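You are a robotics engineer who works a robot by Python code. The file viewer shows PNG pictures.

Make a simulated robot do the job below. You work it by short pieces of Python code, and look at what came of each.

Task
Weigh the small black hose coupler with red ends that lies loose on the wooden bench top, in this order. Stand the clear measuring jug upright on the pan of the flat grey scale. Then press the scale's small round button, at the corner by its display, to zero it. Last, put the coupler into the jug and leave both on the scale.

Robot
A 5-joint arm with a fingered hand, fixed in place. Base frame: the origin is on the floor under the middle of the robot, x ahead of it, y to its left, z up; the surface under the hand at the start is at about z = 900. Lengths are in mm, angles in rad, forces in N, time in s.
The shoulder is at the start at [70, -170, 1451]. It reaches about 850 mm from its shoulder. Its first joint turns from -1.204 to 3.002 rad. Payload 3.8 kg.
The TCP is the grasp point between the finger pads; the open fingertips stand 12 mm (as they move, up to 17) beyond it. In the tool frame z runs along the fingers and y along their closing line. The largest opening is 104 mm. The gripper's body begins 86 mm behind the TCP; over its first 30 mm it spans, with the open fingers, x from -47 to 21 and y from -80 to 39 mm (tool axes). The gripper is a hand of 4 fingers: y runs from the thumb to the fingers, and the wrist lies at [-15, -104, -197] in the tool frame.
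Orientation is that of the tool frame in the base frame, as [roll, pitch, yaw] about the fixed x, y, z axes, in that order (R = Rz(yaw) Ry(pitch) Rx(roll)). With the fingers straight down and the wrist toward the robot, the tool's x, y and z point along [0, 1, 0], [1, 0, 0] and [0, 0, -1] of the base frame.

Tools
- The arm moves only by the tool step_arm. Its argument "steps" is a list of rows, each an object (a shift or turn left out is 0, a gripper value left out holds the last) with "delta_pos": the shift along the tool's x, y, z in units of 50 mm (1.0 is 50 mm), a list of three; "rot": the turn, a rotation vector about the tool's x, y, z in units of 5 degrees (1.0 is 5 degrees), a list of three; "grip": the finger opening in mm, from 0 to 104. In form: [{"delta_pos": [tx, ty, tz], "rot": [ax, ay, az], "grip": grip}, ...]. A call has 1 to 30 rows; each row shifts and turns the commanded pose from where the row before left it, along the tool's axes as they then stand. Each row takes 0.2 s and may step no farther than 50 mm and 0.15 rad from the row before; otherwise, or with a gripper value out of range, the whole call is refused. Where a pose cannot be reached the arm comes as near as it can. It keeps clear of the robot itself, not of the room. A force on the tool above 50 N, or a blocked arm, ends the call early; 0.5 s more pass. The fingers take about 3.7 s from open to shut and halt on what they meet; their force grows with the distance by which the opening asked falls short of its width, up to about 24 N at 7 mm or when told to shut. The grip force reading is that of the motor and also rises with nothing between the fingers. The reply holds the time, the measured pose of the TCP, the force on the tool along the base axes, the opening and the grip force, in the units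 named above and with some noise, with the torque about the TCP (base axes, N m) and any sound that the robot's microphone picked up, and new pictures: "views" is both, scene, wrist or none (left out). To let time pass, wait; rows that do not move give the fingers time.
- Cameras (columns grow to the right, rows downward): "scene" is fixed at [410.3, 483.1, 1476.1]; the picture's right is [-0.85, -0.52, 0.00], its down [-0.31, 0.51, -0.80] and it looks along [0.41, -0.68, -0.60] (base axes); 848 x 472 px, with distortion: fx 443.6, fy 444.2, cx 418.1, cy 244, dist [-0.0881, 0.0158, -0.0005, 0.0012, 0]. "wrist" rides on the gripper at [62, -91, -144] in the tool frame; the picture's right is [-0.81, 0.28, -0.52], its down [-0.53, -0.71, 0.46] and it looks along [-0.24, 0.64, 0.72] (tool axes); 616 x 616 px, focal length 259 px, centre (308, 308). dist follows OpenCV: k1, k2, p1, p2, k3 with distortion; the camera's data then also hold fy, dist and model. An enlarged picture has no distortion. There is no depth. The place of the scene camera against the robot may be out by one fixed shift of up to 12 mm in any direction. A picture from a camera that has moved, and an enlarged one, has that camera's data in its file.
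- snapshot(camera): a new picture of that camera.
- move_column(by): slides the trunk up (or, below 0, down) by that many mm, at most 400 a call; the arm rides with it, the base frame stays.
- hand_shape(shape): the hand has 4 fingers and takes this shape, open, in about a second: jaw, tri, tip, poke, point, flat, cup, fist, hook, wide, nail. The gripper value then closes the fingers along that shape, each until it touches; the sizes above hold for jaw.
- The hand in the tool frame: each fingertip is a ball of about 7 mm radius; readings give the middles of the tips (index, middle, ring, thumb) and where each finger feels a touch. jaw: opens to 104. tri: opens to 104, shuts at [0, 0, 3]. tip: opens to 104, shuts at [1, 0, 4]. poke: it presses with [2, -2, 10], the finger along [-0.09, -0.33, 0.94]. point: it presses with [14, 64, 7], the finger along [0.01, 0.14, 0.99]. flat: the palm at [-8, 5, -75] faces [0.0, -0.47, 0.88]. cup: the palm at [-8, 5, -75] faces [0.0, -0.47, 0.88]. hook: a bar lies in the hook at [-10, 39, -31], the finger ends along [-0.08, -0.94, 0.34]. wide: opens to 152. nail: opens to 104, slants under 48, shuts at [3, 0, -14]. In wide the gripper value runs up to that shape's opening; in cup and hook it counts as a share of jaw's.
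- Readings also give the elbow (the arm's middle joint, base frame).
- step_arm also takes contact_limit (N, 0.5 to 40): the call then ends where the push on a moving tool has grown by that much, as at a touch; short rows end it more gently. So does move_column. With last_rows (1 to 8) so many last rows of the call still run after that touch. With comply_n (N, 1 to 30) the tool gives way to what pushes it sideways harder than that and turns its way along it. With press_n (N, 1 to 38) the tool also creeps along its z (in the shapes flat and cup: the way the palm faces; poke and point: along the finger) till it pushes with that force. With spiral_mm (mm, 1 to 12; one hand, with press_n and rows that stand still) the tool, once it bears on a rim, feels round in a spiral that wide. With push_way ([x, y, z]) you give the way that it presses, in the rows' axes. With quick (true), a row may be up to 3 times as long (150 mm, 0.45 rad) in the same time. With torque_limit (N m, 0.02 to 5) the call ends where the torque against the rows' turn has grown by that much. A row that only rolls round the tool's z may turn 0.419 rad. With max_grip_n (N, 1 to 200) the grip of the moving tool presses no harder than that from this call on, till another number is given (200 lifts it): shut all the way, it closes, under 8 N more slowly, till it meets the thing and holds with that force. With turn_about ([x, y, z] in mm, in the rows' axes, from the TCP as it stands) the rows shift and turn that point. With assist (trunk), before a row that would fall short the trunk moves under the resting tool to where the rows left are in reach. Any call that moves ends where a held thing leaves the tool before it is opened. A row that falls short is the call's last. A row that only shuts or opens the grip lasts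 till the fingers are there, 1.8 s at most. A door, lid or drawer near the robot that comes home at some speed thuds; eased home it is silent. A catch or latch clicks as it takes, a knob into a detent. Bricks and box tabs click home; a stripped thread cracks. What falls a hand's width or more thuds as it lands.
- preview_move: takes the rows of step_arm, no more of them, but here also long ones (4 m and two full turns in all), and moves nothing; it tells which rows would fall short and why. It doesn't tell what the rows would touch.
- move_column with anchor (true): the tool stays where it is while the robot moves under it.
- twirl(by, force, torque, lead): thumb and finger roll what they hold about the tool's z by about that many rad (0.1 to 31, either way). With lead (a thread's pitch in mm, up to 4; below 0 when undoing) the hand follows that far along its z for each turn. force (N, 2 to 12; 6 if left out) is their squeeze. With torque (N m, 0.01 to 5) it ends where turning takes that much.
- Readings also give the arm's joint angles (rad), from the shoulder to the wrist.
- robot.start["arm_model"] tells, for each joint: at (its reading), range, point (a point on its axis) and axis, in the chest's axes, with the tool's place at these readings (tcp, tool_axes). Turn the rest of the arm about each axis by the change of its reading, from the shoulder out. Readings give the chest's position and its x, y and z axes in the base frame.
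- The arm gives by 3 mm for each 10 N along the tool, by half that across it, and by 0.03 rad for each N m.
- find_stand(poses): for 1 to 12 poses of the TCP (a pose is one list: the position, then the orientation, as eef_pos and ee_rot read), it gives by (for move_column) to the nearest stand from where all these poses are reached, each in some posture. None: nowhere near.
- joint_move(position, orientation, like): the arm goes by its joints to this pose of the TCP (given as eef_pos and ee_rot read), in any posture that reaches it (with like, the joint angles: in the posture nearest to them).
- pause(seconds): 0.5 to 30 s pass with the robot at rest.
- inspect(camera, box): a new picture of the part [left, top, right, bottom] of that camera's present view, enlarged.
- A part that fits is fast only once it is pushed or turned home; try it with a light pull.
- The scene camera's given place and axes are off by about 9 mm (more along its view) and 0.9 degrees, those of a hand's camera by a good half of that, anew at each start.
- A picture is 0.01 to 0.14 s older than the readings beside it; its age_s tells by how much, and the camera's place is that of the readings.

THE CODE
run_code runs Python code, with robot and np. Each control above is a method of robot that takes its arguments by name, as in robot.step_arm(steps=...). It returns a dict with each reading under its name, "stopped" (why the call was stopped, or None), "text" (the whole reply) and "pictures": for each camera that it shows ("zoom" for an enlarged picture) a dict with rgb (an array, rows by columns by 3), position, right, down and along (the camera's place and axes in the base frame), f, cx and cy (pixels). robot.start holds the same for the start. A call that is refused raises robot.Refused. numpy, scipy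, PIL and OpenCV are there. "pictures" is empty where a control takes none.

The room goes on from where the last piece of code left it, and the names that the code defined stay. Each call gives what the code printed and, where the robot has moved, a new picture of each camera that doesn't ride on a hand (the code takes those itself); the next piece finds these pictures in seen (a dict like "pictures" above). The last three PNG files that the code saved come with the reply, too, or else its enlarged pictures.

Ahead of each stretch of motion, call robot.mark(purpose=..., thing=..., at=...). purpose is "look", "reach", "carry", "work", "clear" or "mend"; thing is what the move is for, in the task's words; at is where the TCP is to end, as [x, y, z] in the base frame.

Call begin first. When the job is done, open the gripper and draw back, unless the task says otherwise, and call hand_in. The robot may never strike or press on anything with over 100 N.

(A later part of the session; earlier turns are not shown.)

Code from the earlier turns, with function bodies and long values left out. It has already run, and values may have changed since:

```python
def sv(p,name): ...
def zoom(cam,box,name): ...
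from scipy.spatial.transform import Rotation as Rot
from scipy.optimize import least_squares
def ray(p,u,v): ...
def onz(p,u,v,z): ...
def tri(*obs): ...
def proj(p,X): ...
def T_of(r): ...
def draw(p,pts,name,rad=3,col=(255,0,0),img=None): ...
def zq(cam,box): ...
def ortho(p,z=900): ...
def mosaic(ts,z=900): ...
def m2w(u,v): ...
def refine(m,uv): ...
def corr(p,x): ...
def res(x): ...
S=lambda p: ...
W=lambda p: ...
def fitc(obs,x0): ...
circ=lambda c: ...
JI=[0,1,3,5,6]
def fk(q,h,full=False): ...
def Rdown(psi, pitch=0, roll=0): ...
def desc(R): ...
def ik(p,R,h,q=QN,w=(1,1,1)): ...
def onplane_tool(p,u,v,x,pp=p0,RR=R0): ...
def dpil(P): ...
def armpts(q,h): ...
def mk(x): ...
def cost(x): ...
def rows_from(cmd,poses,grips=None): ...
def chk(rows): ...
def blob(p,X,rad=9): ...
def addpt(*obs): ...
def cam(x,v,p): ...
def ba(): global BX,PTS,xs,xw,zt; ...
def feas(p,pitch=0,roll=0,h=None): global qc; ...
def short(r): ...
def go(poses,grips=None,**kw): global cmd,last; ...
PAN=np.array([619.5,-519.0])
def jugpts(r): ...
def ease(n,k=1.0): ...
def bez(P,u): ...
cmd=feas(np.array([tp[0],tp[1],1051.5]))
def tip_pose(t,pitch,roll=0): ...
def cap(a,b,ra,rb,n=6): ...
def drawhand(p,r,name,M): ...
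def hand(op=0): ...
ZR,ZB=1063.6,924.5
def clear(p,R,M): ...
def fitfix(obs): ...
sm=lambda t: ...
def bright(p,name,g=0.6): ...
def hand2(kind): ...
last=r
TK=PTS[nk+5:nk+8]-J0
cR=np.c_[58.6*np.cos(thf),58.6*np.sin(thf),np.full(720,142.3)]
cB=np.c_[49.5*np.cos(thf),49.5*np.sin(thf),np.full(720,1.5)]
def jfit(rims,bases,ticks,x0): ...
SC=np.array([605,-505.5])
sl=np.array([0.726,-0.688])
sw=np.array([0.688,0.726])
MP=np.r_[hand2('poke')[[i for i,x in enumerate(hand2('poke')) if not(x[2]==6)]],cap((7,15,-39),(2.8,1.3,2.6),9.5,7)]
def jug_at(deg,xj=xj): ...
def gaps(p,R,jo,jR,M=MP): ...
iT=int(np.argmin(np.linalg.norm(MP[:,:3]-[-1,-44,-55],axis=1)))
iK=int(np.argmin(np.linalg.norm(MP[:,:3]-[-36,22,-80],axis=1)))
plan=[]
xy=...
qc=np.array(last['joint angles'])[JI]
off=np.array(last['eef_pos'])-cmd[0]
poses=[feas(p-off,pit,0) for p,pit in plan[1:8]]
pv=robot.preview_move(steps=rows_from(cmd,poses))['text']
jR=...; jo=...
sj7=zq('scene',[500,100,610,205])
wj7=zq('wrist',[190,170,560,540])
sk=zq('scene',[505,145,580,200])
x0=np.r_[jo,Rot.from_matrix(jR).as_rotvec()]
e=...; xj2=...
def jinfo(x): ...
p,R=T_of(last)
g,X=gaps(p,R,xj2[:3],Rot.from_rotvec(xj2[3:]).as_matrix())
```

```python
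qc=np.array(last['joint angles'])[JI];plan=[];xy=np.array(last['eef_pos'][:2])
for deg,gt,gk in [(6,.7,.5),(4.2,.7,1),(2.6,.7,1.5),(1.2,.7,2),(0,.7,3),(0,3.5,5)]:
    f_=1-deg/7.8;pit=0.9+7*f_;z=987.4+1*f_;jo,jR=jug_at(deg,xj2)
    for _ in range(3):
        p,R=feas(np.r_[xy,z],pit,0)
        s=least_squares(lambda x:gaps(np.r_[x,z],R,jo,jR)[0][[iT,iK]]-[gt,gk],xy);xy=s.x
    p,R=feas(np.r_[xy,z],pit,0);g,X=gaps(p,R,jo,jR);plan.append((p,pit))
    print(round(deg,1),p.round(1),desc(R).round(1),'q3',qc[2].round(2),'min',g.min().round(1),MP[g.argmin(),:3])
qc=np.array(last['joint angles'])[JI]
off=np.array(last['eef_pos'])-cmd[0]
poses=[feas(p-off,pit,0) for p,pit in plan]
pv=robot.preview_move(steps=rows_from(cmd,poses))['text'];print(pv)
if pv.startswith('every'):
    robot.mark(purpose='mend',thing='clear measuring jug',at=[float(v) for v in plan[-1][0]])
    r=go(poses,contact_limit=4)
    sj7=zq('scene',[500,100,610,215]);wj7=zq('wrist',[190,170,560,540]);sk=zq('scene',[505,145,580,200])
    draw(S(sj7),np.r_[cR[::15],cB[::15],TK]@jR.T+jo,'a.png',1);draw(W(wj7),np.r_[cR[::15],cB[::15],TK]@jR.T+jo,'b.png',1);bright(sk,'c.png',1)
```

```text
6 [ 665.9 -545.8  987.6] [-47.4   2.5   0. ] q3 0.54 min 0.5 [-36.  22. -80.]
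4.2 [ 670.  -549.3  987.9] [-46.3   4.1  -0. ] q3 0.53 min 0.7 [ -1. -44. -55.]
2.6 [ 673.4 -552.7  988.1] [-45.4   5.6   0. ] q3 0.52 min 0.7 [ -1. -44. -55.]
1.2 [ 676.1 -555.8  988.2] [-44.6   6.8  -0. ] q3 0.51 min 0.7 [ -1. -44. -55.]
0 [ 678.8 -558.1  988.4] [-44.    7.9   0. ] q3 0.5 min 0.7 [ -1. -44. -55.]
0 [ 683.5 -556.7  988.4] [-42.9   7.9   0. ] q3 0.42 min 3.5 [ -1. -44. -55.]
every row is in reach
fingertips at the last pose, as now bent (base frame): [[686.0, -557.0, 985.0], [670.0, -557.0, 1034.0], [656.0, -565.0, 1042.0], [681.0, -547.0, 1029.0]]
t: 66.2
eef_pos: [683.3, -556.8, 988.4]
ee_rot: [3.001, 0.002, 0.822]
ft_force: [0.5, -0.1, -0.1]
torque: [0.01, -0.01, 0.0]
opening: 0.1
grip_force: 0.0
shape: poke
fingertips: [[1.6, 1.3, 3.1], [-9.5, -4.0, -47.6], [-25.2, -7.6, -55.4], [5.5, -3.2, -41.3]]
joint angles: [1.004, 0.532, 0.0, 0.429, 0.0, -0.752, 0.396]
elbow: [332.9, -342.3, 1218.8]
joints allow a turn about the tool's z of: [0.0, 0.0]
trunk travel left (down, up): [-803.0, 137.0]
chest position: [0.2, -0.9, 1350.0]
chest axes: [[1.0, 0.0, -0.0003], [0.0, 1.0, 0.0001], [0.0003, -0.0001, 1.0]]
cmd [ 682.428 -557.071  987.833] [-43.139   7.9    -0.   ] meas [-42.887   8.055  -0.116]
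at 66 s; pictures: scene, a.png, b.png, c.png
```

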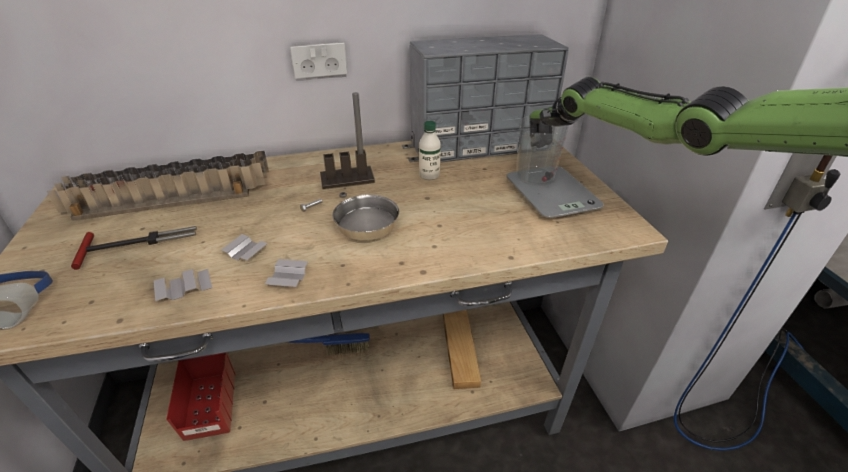

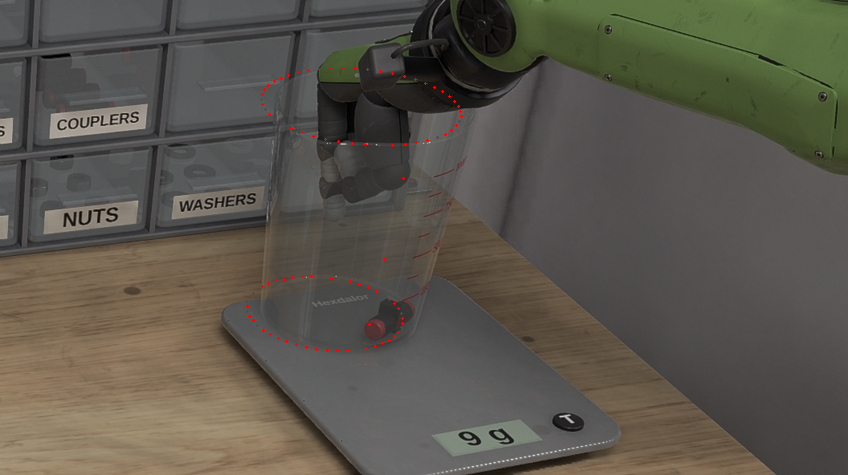

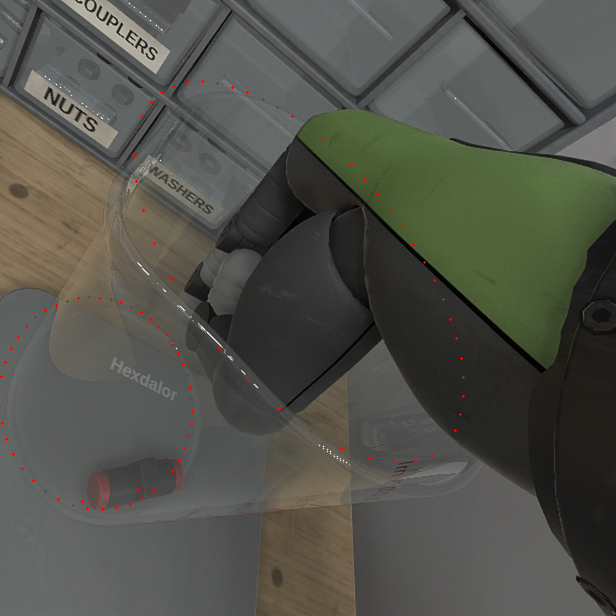

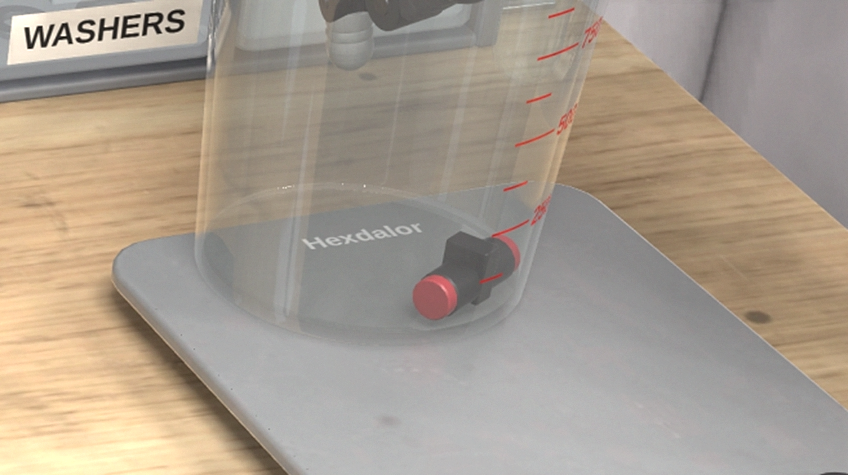

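```python
x0=np.r_[668,-550,921,0,0,0.01]
xj3,e=jfit([(W(wj7),[(190,97),(230,93),(280,112),(470,478),(430,497),(380,488),(335,457)]),(S(sj7),[(320,70),(350,143),(420,141),(450,136)])],
  [(S(sk),[(196,255),(250,320),(330,342),(400,346),(470,336),(520,305)]),(W(wj7),[(9,420),(30,480),(100,522)])],
  [(S(sj7),0,(434,177)),(S(sk),2,(515,146)),(S(sk),1,(479,283))],x0)
print(xj3,e.round(1));jinfo(xj3)
J3=xj3[:2].copy();print((J3-SC)@sl,(J3-SC)@sw)
p,R=T_of(last);g,X=gaps(p,R,np.r_[J3,921],np.eye(3))
for i in np.argsort(g)[:5]: print(MP[i],X[i],g[i].round(1))
qs=qc.copy()
for h in (1350,1300):
  for pit in (0,1,2,3,4):
    try:
        qc=qs.copy();pp,RR=feas(np.r_[J3+[3,3],1049],pit,0,h);print(h,pit,qc,desc(RR))
    except AssertionError: print(h,pit,'no')
qc=qs.copy()
```

```text
[ 668.114 -550.364  920.387   -0.006    0.005   -0.088] [-1.8 -1.8 -1.  -1.  -0.4  0.2  2.4 -0.6 -0.4  2.2  0.9  0.9 -2.1 -1.5 -1.3 -1.9 -2.6 -0.2  0.5  2.2 -1.1 -0.7 -0.1 -1.2  0.4 -1.3]
tilt 0.4 toward 49.0 low [ 700.568 -512.975  921.517] upright centre [ 668.111 -550.349] 77.0 11.0 yaw -5.0
76.68744791743423 10.850855021863763
[-35.   20.4 -72.   10.8] [ -1.134 -38.847 141.618] 6.9
[ -1.  -44.  -55.   11.5] [-22.987  27.807 115.694] 7.2
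[ -1.  -44.  -55.   11.5] [-22.987  27.807 115.694] 7.2
[-36.  22. -80.  11.] [ -1.465 -39.883 149.765] 7.4
[-34.   18.8 -64.   10.6] [ -0.804 -37.811 133.471] 7.6
1350 0 [ 1.072  0.549  0.569 -1.105  0.428] [-48.283  -0.      0.   ]
1350 1 [ 1.044  0.55   0.616 -1.111  0.442] [-48.379   1.      0.   ]
1350 2 [ 1.018  0.552  0.657 -1.115  0.453] [-48.365   2.     -0.   ]
1350 3 [ 0.993  0.553  0.695 -1.116  0.463] [-48.267   3.      0.   ]
1350 4 [ 0.97   0.555  0.73  -1.115  0.471] [-48.104   4.      0.   ]
1300 0 [ 1.113  0.564  0.667 -1.237  0.404] [-48.377  -0.      0.   ]
1300 1 [ 1.088  0.565  0.707 -1.241  0.416] [-48.492   1.     -0.   ]
1300 2 [ 1.064  0.566  0.744 -1.242  0.427] [-48.523   2.      0.   ]
1300 3 [ 1.042  0.568  0.778 -1.242  0.436] [-48.486   3.      0.   ]
1300 4 [ 1.021  0.57   0.811 -1.24   0.444] [-48.394   4.      0.   ]
at 66 s; pictures: none, as the robot has not moved
```

```python
c=cmd[0].copy();top=np.r_[J3+Rdown(-48.3)[:2,0]*4.3-[0.9,0.3],1098]
u=ease(10,0.8);P=bez([c,c+[-2,2,45],c+[-5,5,85],top],u)
poses=[feas(p,7.9*(1-t),0) for p,t in zip(P,u)]
gl=[gaps(p,R,np.r_[J3,921],np.eye(3))[0].min().round(1) for p,R in poses];print(gl)
pv=robot.preview_move(steps=rows_from(cmd,poses))['text'];print(pv)
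if pv.startswith('every') and min(gl)>4:
    robot.mark(purpose='mend',thing='clear measuring jug',at=[float(v) for v in top])
    r=go(poses)
    if not r['stopped'] and r['eef_pos'][2]>1092:
        r=robot.hand_shape(shape='wide');print(r['text']);last=r
    sj7=zq('scene',[500,90,610,215]);wj7=zq('wrist',[170,260,420,510])
    PP=np.r_[circ([*J3,ZR,58.9]),circ([*J3,922,49.5])]
    draw(S(sj7),PP,'a.png',1);draw(W(wj7),PP,'b.png',1);bright(wj7,'c.png',1)
```

```text
[np.float64(7.1), np.float64(7.7), np.float64(8.6), np.float64(16.3), np.float64(27.0), np.float64(35.7), np.float64(41.6), np.float64(46.6), np.float64(50.7), np.float64(52.8)]
every row is in reach
fingertips at the last pose, as now bent (base frame): [[674.0, -547.0, 1096.0], [662.0, -551.0, 1146.0], [648.0, -559.0, 1153.0], [674.0, -542.0, 1140.0]]
t: 68.5
eef_pos: [672.6, -548.6, 1097.4]
ee_rot: [3.136, -0.002, 0.724]
ft_force: [-1.1, 0.0, 0.0]
torque: [-0.01, 0.02, 0.0]
opening: 0.1
grip_force: 0.1
shape: poke
fingertips: [[1.6, 1.3, 3.1], [-9.5, -4.0, -47.6], [-25.2, -7.6, -55.4], [5.5, -3.2, -41.3]]
joint angles: [1.11, 0.564, 0.0, 0.667, 0.0, -1.229, 0.407]
elbow: [342.9, -350.3, 1252.3]
joints allow a turn about the tool's z of: [0.0, 0.0]
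trunk travel left (down, up): [-803.0, 137.0]
chest position: [-0.2, -1.0, 1350.0]
chest axes: [[1.0, 0.0, 0.0], [0.0, 1.0, 0.0002], [0.0, -0.0002, 1.0]]
cmd [ 670.425 -547.804 1098.   ] [-48.566  -0.      0.   ] meas [-48.518   0.32    0.115]
t: 69.4
eef_pos: [672.9, -548.7, 1097.2]
ee_rot: [3.137, -0.001, 0.724]
ft_force: [0.0, 0.1, 0.7]
torque: [-0.01, -0.01, 0.01]
opening: 146.2
grip_force: 0.0
shape: wide
fingertips: [[5.1, 80.5, -12.6], [-10.8, 80.7, -12.2], [-27.4, 79.1, -12.9], [-1.0, -81.5, -12.1]]
joint angles: [1.11, 0.564, 0.0, 0.665, 0.0, -1.229, 0.407]
elbow: [342.9, -350.3, 1252.3]
trunk travel left (down, up): [-803.0, 137.0]
chest position: [-0.1, -1.1, 1350.0]
chest axes: [[1.0, 0.0, -0.0001], [0.0, 1.0, 0.0003], [0.0001, -0.0003, 1.0]]
at 69 s; pictures: scene, a.png, b.png, c.png
```

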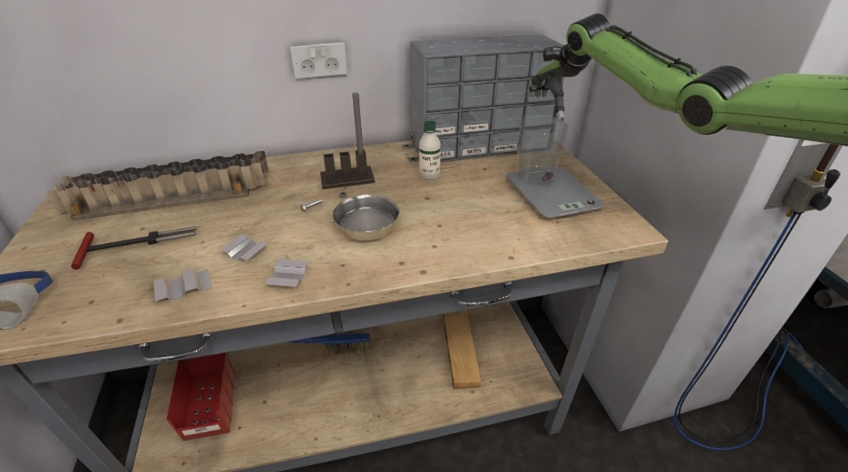

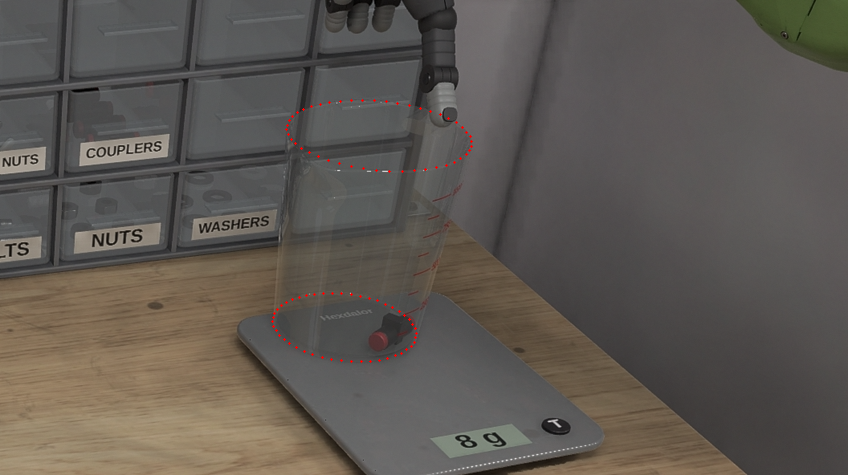

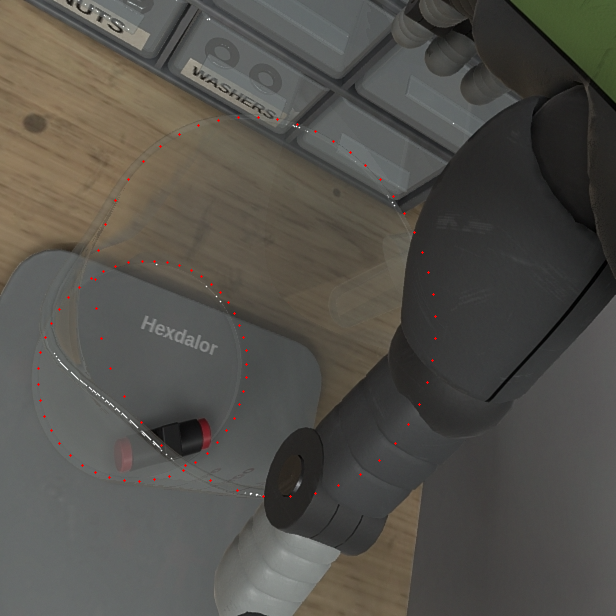

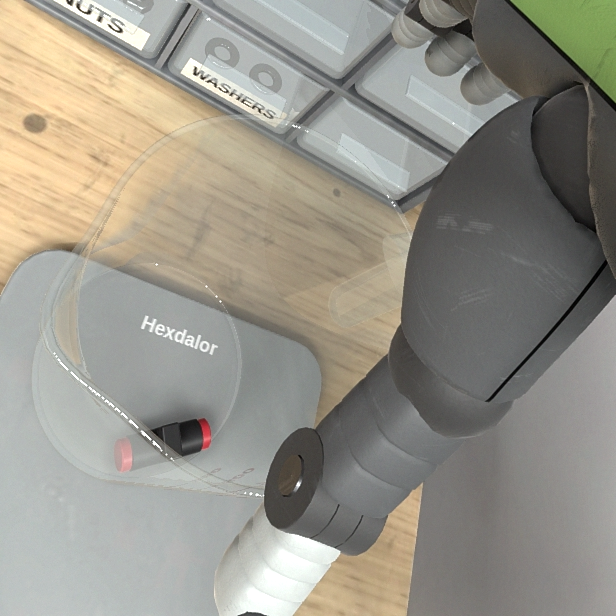

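```python
hr=onz(W(wj7),392,262,1050)[:2]-J3;he=onz(W(wj7),338,308,950)[:2]-J3
azs=[np.degrees(np.arctan2(v[1],v[0])) for v in (hr,he)];print(hr,he,azs)
if max(azs)<-87:
    c=cmd[0].copy();e_=np.r_[c[:2]+[-0.7,0.7],1048.5]
    robot.mark(purpose='mend',thing='clear measuring jug',at=[float(v) for v in e_])
    poses=[feas(c+(e_-c)*t) for t in (0.15,0.4,0.68,0.9,1,1,1,1,1)]
    r=go(poses,[150,146,140,136,130,100,100,100,100],max_grip_n=10)
    sj7=zq('scene',[500,90,610,215]);wj7=zq('wrist',[170,260,420,510])
    draw(S(sj7),PP,'a.png',1);draw(W(wj7),PP,'b.png',1)
```

```text
[ -8.265 -54.155] [-16.203 -91.654] [np.float64(-98.67743061037976), np.float64(-100.02555180701695)]
t: 72.5
eef_pos: [671.6, -546.9, 1049.9]
ee_rot: [3.137, -0.003, 0.725]
ft_force: [-0.4, 1.2, 1.7]
mean force: [0.37, -0.5, 1.63]
torque: [-0.12, -0.11, -0.02]
opening: 117.5
grip_force: 7.9
shape: wide
fingertips: [[6.7, 66.4, -0.9], [-10.9, 64.0, 1.3], [-27.5, 59.2, -0.4], [0.2, -64.0, -1.2]]
touch: [[6.8, 59.0, -13.1], [-8.1, 58.0, 0.1], -, [0.7, -59.2, -14.5]]
joint angles: [1.061, 0.55, 0.0, 0.588, 0.0, -1.112, 0.438]
elbow: [336.8, -349.5, 1233.7]
joints allow a turn about the tool's z of: [0.0, 0.0]
trunk travel left (down, up): [-803.0, 137.0]
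chest position: [-0.5, 1.2, 1349.7]
chest axes: [[1.0, 0.0, 0.0003], [0.0, 1.0, 0.0], [-0.0003, 0.0, 1.0]]
cmd [ 669.725 -547.104 1048.5  ] [-48.667   0.      0.   ] meas [-48.461   0.263   0.172]
at 72 s; pictures: scene, a.png, b.png
```

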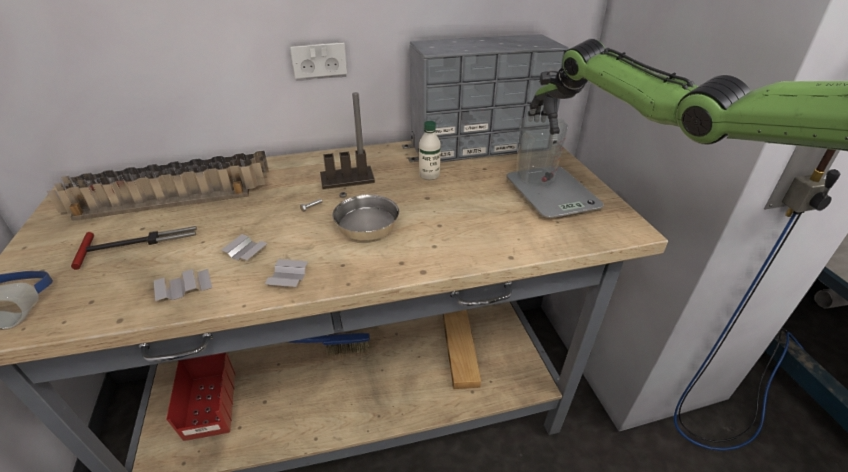

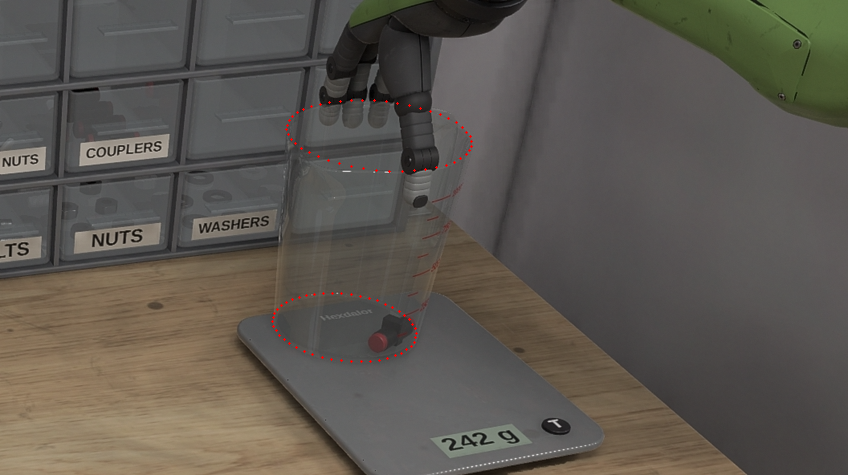

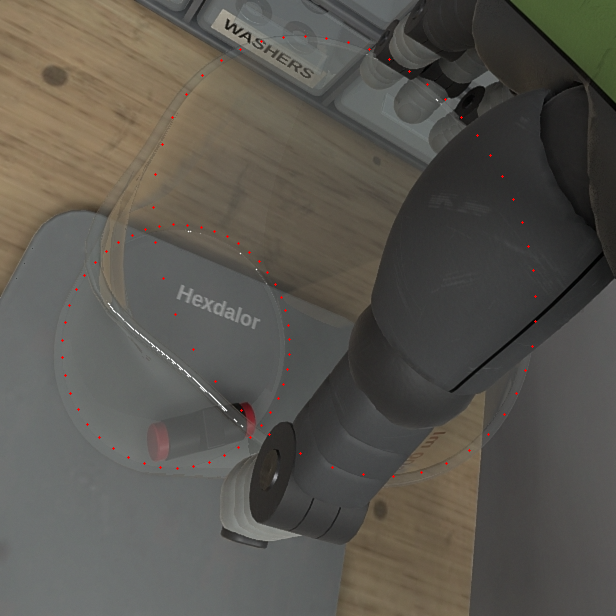

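```python
c=cmd[0].copy();d=np.r_[PAN-J3+[0.5,-0.5],0]
robot.mark(purpose='mend',thing='clear measuring jug',at=[float(v) for v in c+d])
poses=[feas(c+[0,0,1.5])]+[feas(c+d*t+[0,0,2.0]) for t in ease(10,0.8)]
r=go(poses,contact_limit=6)
sj7=zq('scene',[500,90,610,225]);wj7=zq('wrist',[90,250,450,610])
PP=np.r_[circ([*PAN,ZR,58.9]),circ([*PAN,922,49.5])]
draw(S(sj7),PP,'a.png',1);draw(W(wj7),PP,'b.png',1);
```

```text
t: 76.1
eef_pos: [623.2, -516.5, 1050.7]
ee_rot: [3.141, 0.0, 0.565]
ft_force: [0.2, -0.4, -2.2]
torque: [-0.01, -0.02, -0.01]
opening: 118.4
grip_force: 10.7
shape: wide
fingertips: [[5.7, 65.5, -0.5], [-11.0, 62.9, 1.0], [-26.9, 58.1, -0.3], [0.2, -64.0, -1.2]]
touch: [[6.2, 58.9, -13.2], [-9.4, 58.1, 0.7], [-25.3, 52.8, -4.6], [0.7, -58.6, -13.6]]
joint angles: [0.782, 0.571, 0.0, 1.108, 0.0, -1.447, 0.688]
elbow: [292.6, -354.6, 1170.4]
joints allow a turn about the tool's z of: [0.0, 0.0]
trunk travel left (down, up): [-803.0, 137.0]
chest position: [0.7, -1.3, 1350.5]
chest axes: [[1.0, 0.0, -0.0002], [0.0, 1.0, 0.0004], [0.0002, -0.0004, 1.0]]
cmd [ 621.611 -516.24  1050.5  ] [-57.937  -0.     -0.   ] meas [-57.628   0.034   0.   ]
at 76 s; pictures: scene, a.png, b.png
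```

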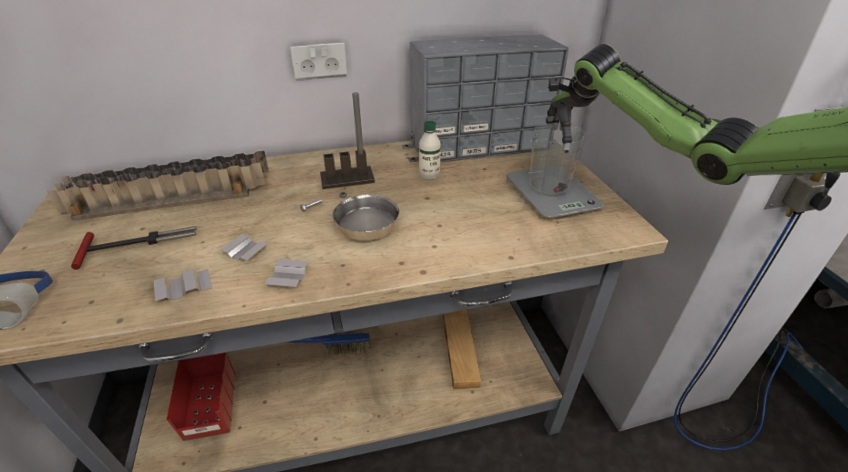

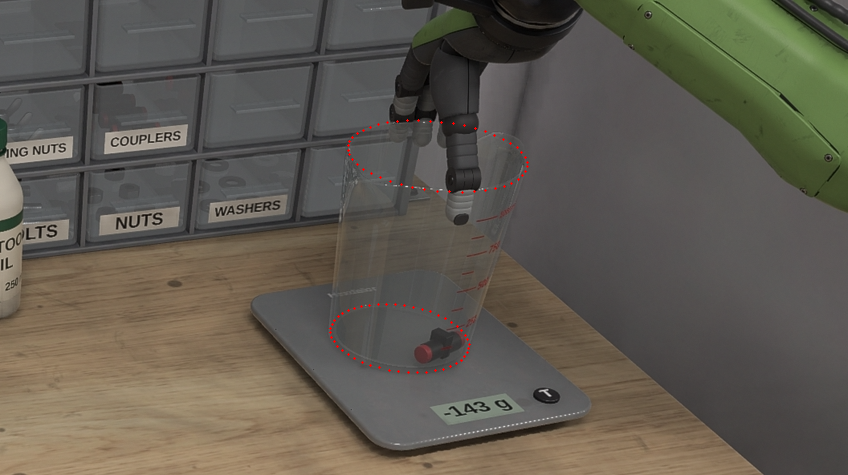

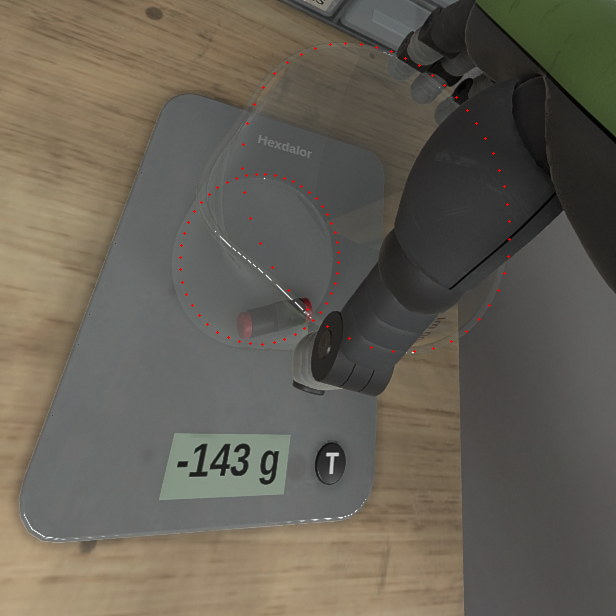

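```python
c=cmd[0].copy();end=np.array([590,-440,1170.])
robot.mark(purpose='clear',thing='clear measuring jug',at=[float(v) for v in end])
poses=[feas(c+[0,0,d]) for d in (-1.2,-1.5,-1.5,-1.5,-1.5,0)]
r=go(poses,[100,122,130,138,146,146])
if r['opening']>135 and not r['stopped']:
    P=bez([cmd[0],cmd[0]+[0,0,80],end+[8,-25,-8],end],ease(10,0.8))
    r=go([feas(p) for p in P])
a=zoom('scene',[400,110,640,250],'a.png');b=robot.snapshot(camera='wrist')['pictures']['wrist'];sv(b,'b.png');sj9=zq('scene',[500,115,610,225]);draw(S(sj9),PP,'c.png',1);
```

```text
t: 78.6
eef_pos: [623.3, -516.4, 1050.6]
ee_rot: [3.141, -0.001, 0.565]
ft_force: [-0.3, 0.4, -0.2]
torque: [-0.01, 0.02, 0.01]
opening: 145.6
grip_force: 0.1
shape: wide
fingertips: [[6.2, 79.6, -11.9], [-11.0, 79.9, -9.3], [-27.4, 81.0, -13.6], [0.2, -80.1, -12.2]]
joint angles: [0.785, 0.571, 0.0, 1.108, 0.0, -1.449, 0.688]
elbow: [292.8, -350.8, 1168.4]
joints allow a turn about the tool's z of: [0.0, 0.0]
trunk travel left (down, up): [-803.0, 137.0]
chest position: [0.5, -1.1, 1350.5]
chest axes: [[1.0, 0.0, -0.0001], [0.0, 1.0, 0.0002], [0.0001, -0.0002, 1.0]]
cmd [ 621.611 -516.24  1050.5  ] [-57.937  -0.      0.   ] meas [-57.628   0.034   0.057]
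t: 80.9
eef_pos: [590.6, -438.8, 1171.0]
ee_rot: [3.138, -0.008, 0.627]
ft_force: [0.1, 0.4, -0.2]
torque: [-0.02, 0.0, 0.01]
opening: 145.7
grip_force: 0.0
shape: wide
fingertips: [[6.2, 79.6, -11.9], [-11.0, 79.9, -9.3], [-27.4, 81.0, -13.6], [0.2, -80.1, -12.2]]
joint angles: [0.833, 0.546, 0.0, 1.555, 0.0, -1.911, 0.627]
elbow: [304.4, -346.1, 1177.0]
joints allow a turn about the tool's z of: [0.0, 0.0]
trunk travel left (down, up): [-803.0, 137.0]
chest position: [0.5, -1.1, 1350.5]
chest axes: [[1.0, 0.0, -0.0001], [0.0, 1.0, 0.0002], [0.0001, -0.0002, 1.0]]
cmd [ 590. -440. 1170.] [-54.092   0.     -0.   ] meas [-54.077   0.206   0.458]
a.png {'position': array([ 410.3,  483.1, 1476.1]), 'f': 1467.4, 'cx': 76.9, 'cy': 455.0} (475, 848, 3)
at 81 s; pictures: scene, a.png, b.png, c.png
```

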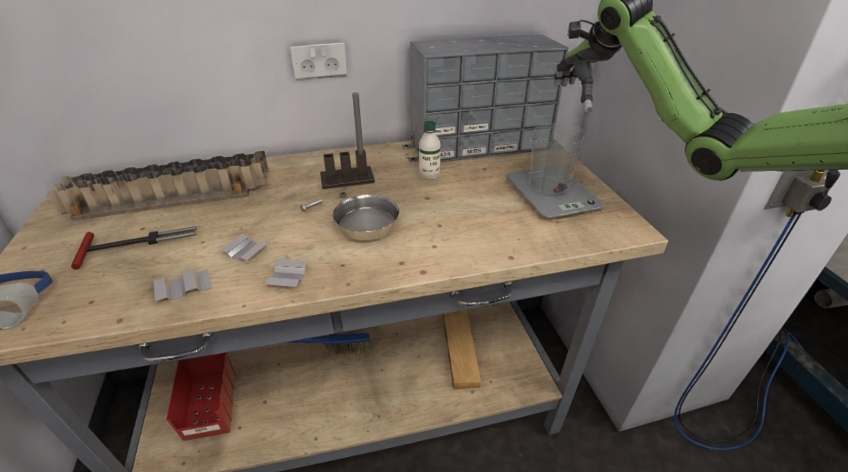

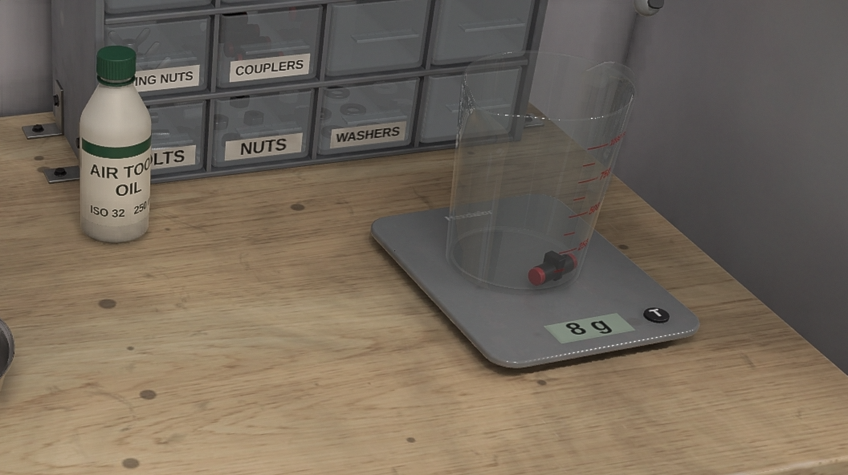

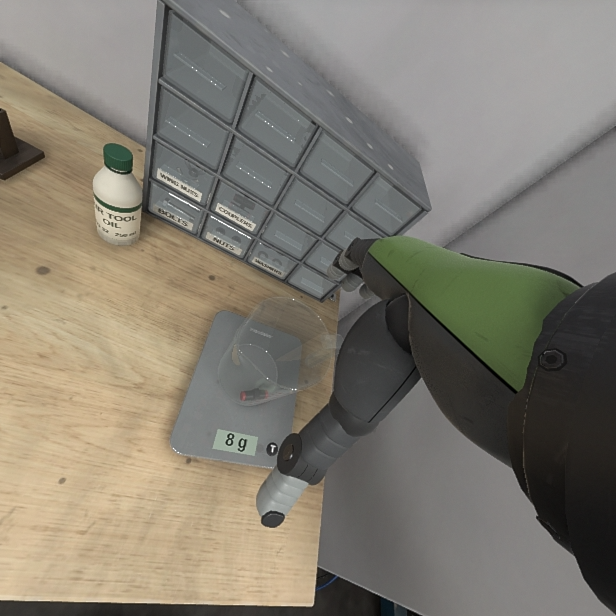

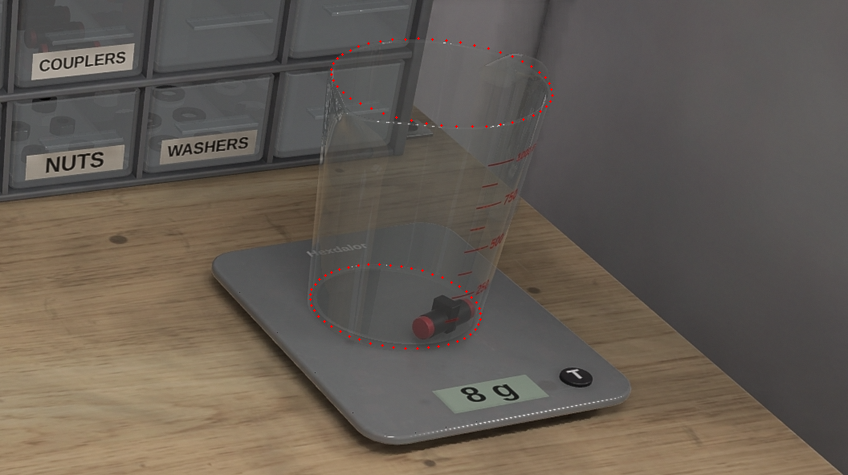

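Request:
hand_in()

```text
Handed in.
```

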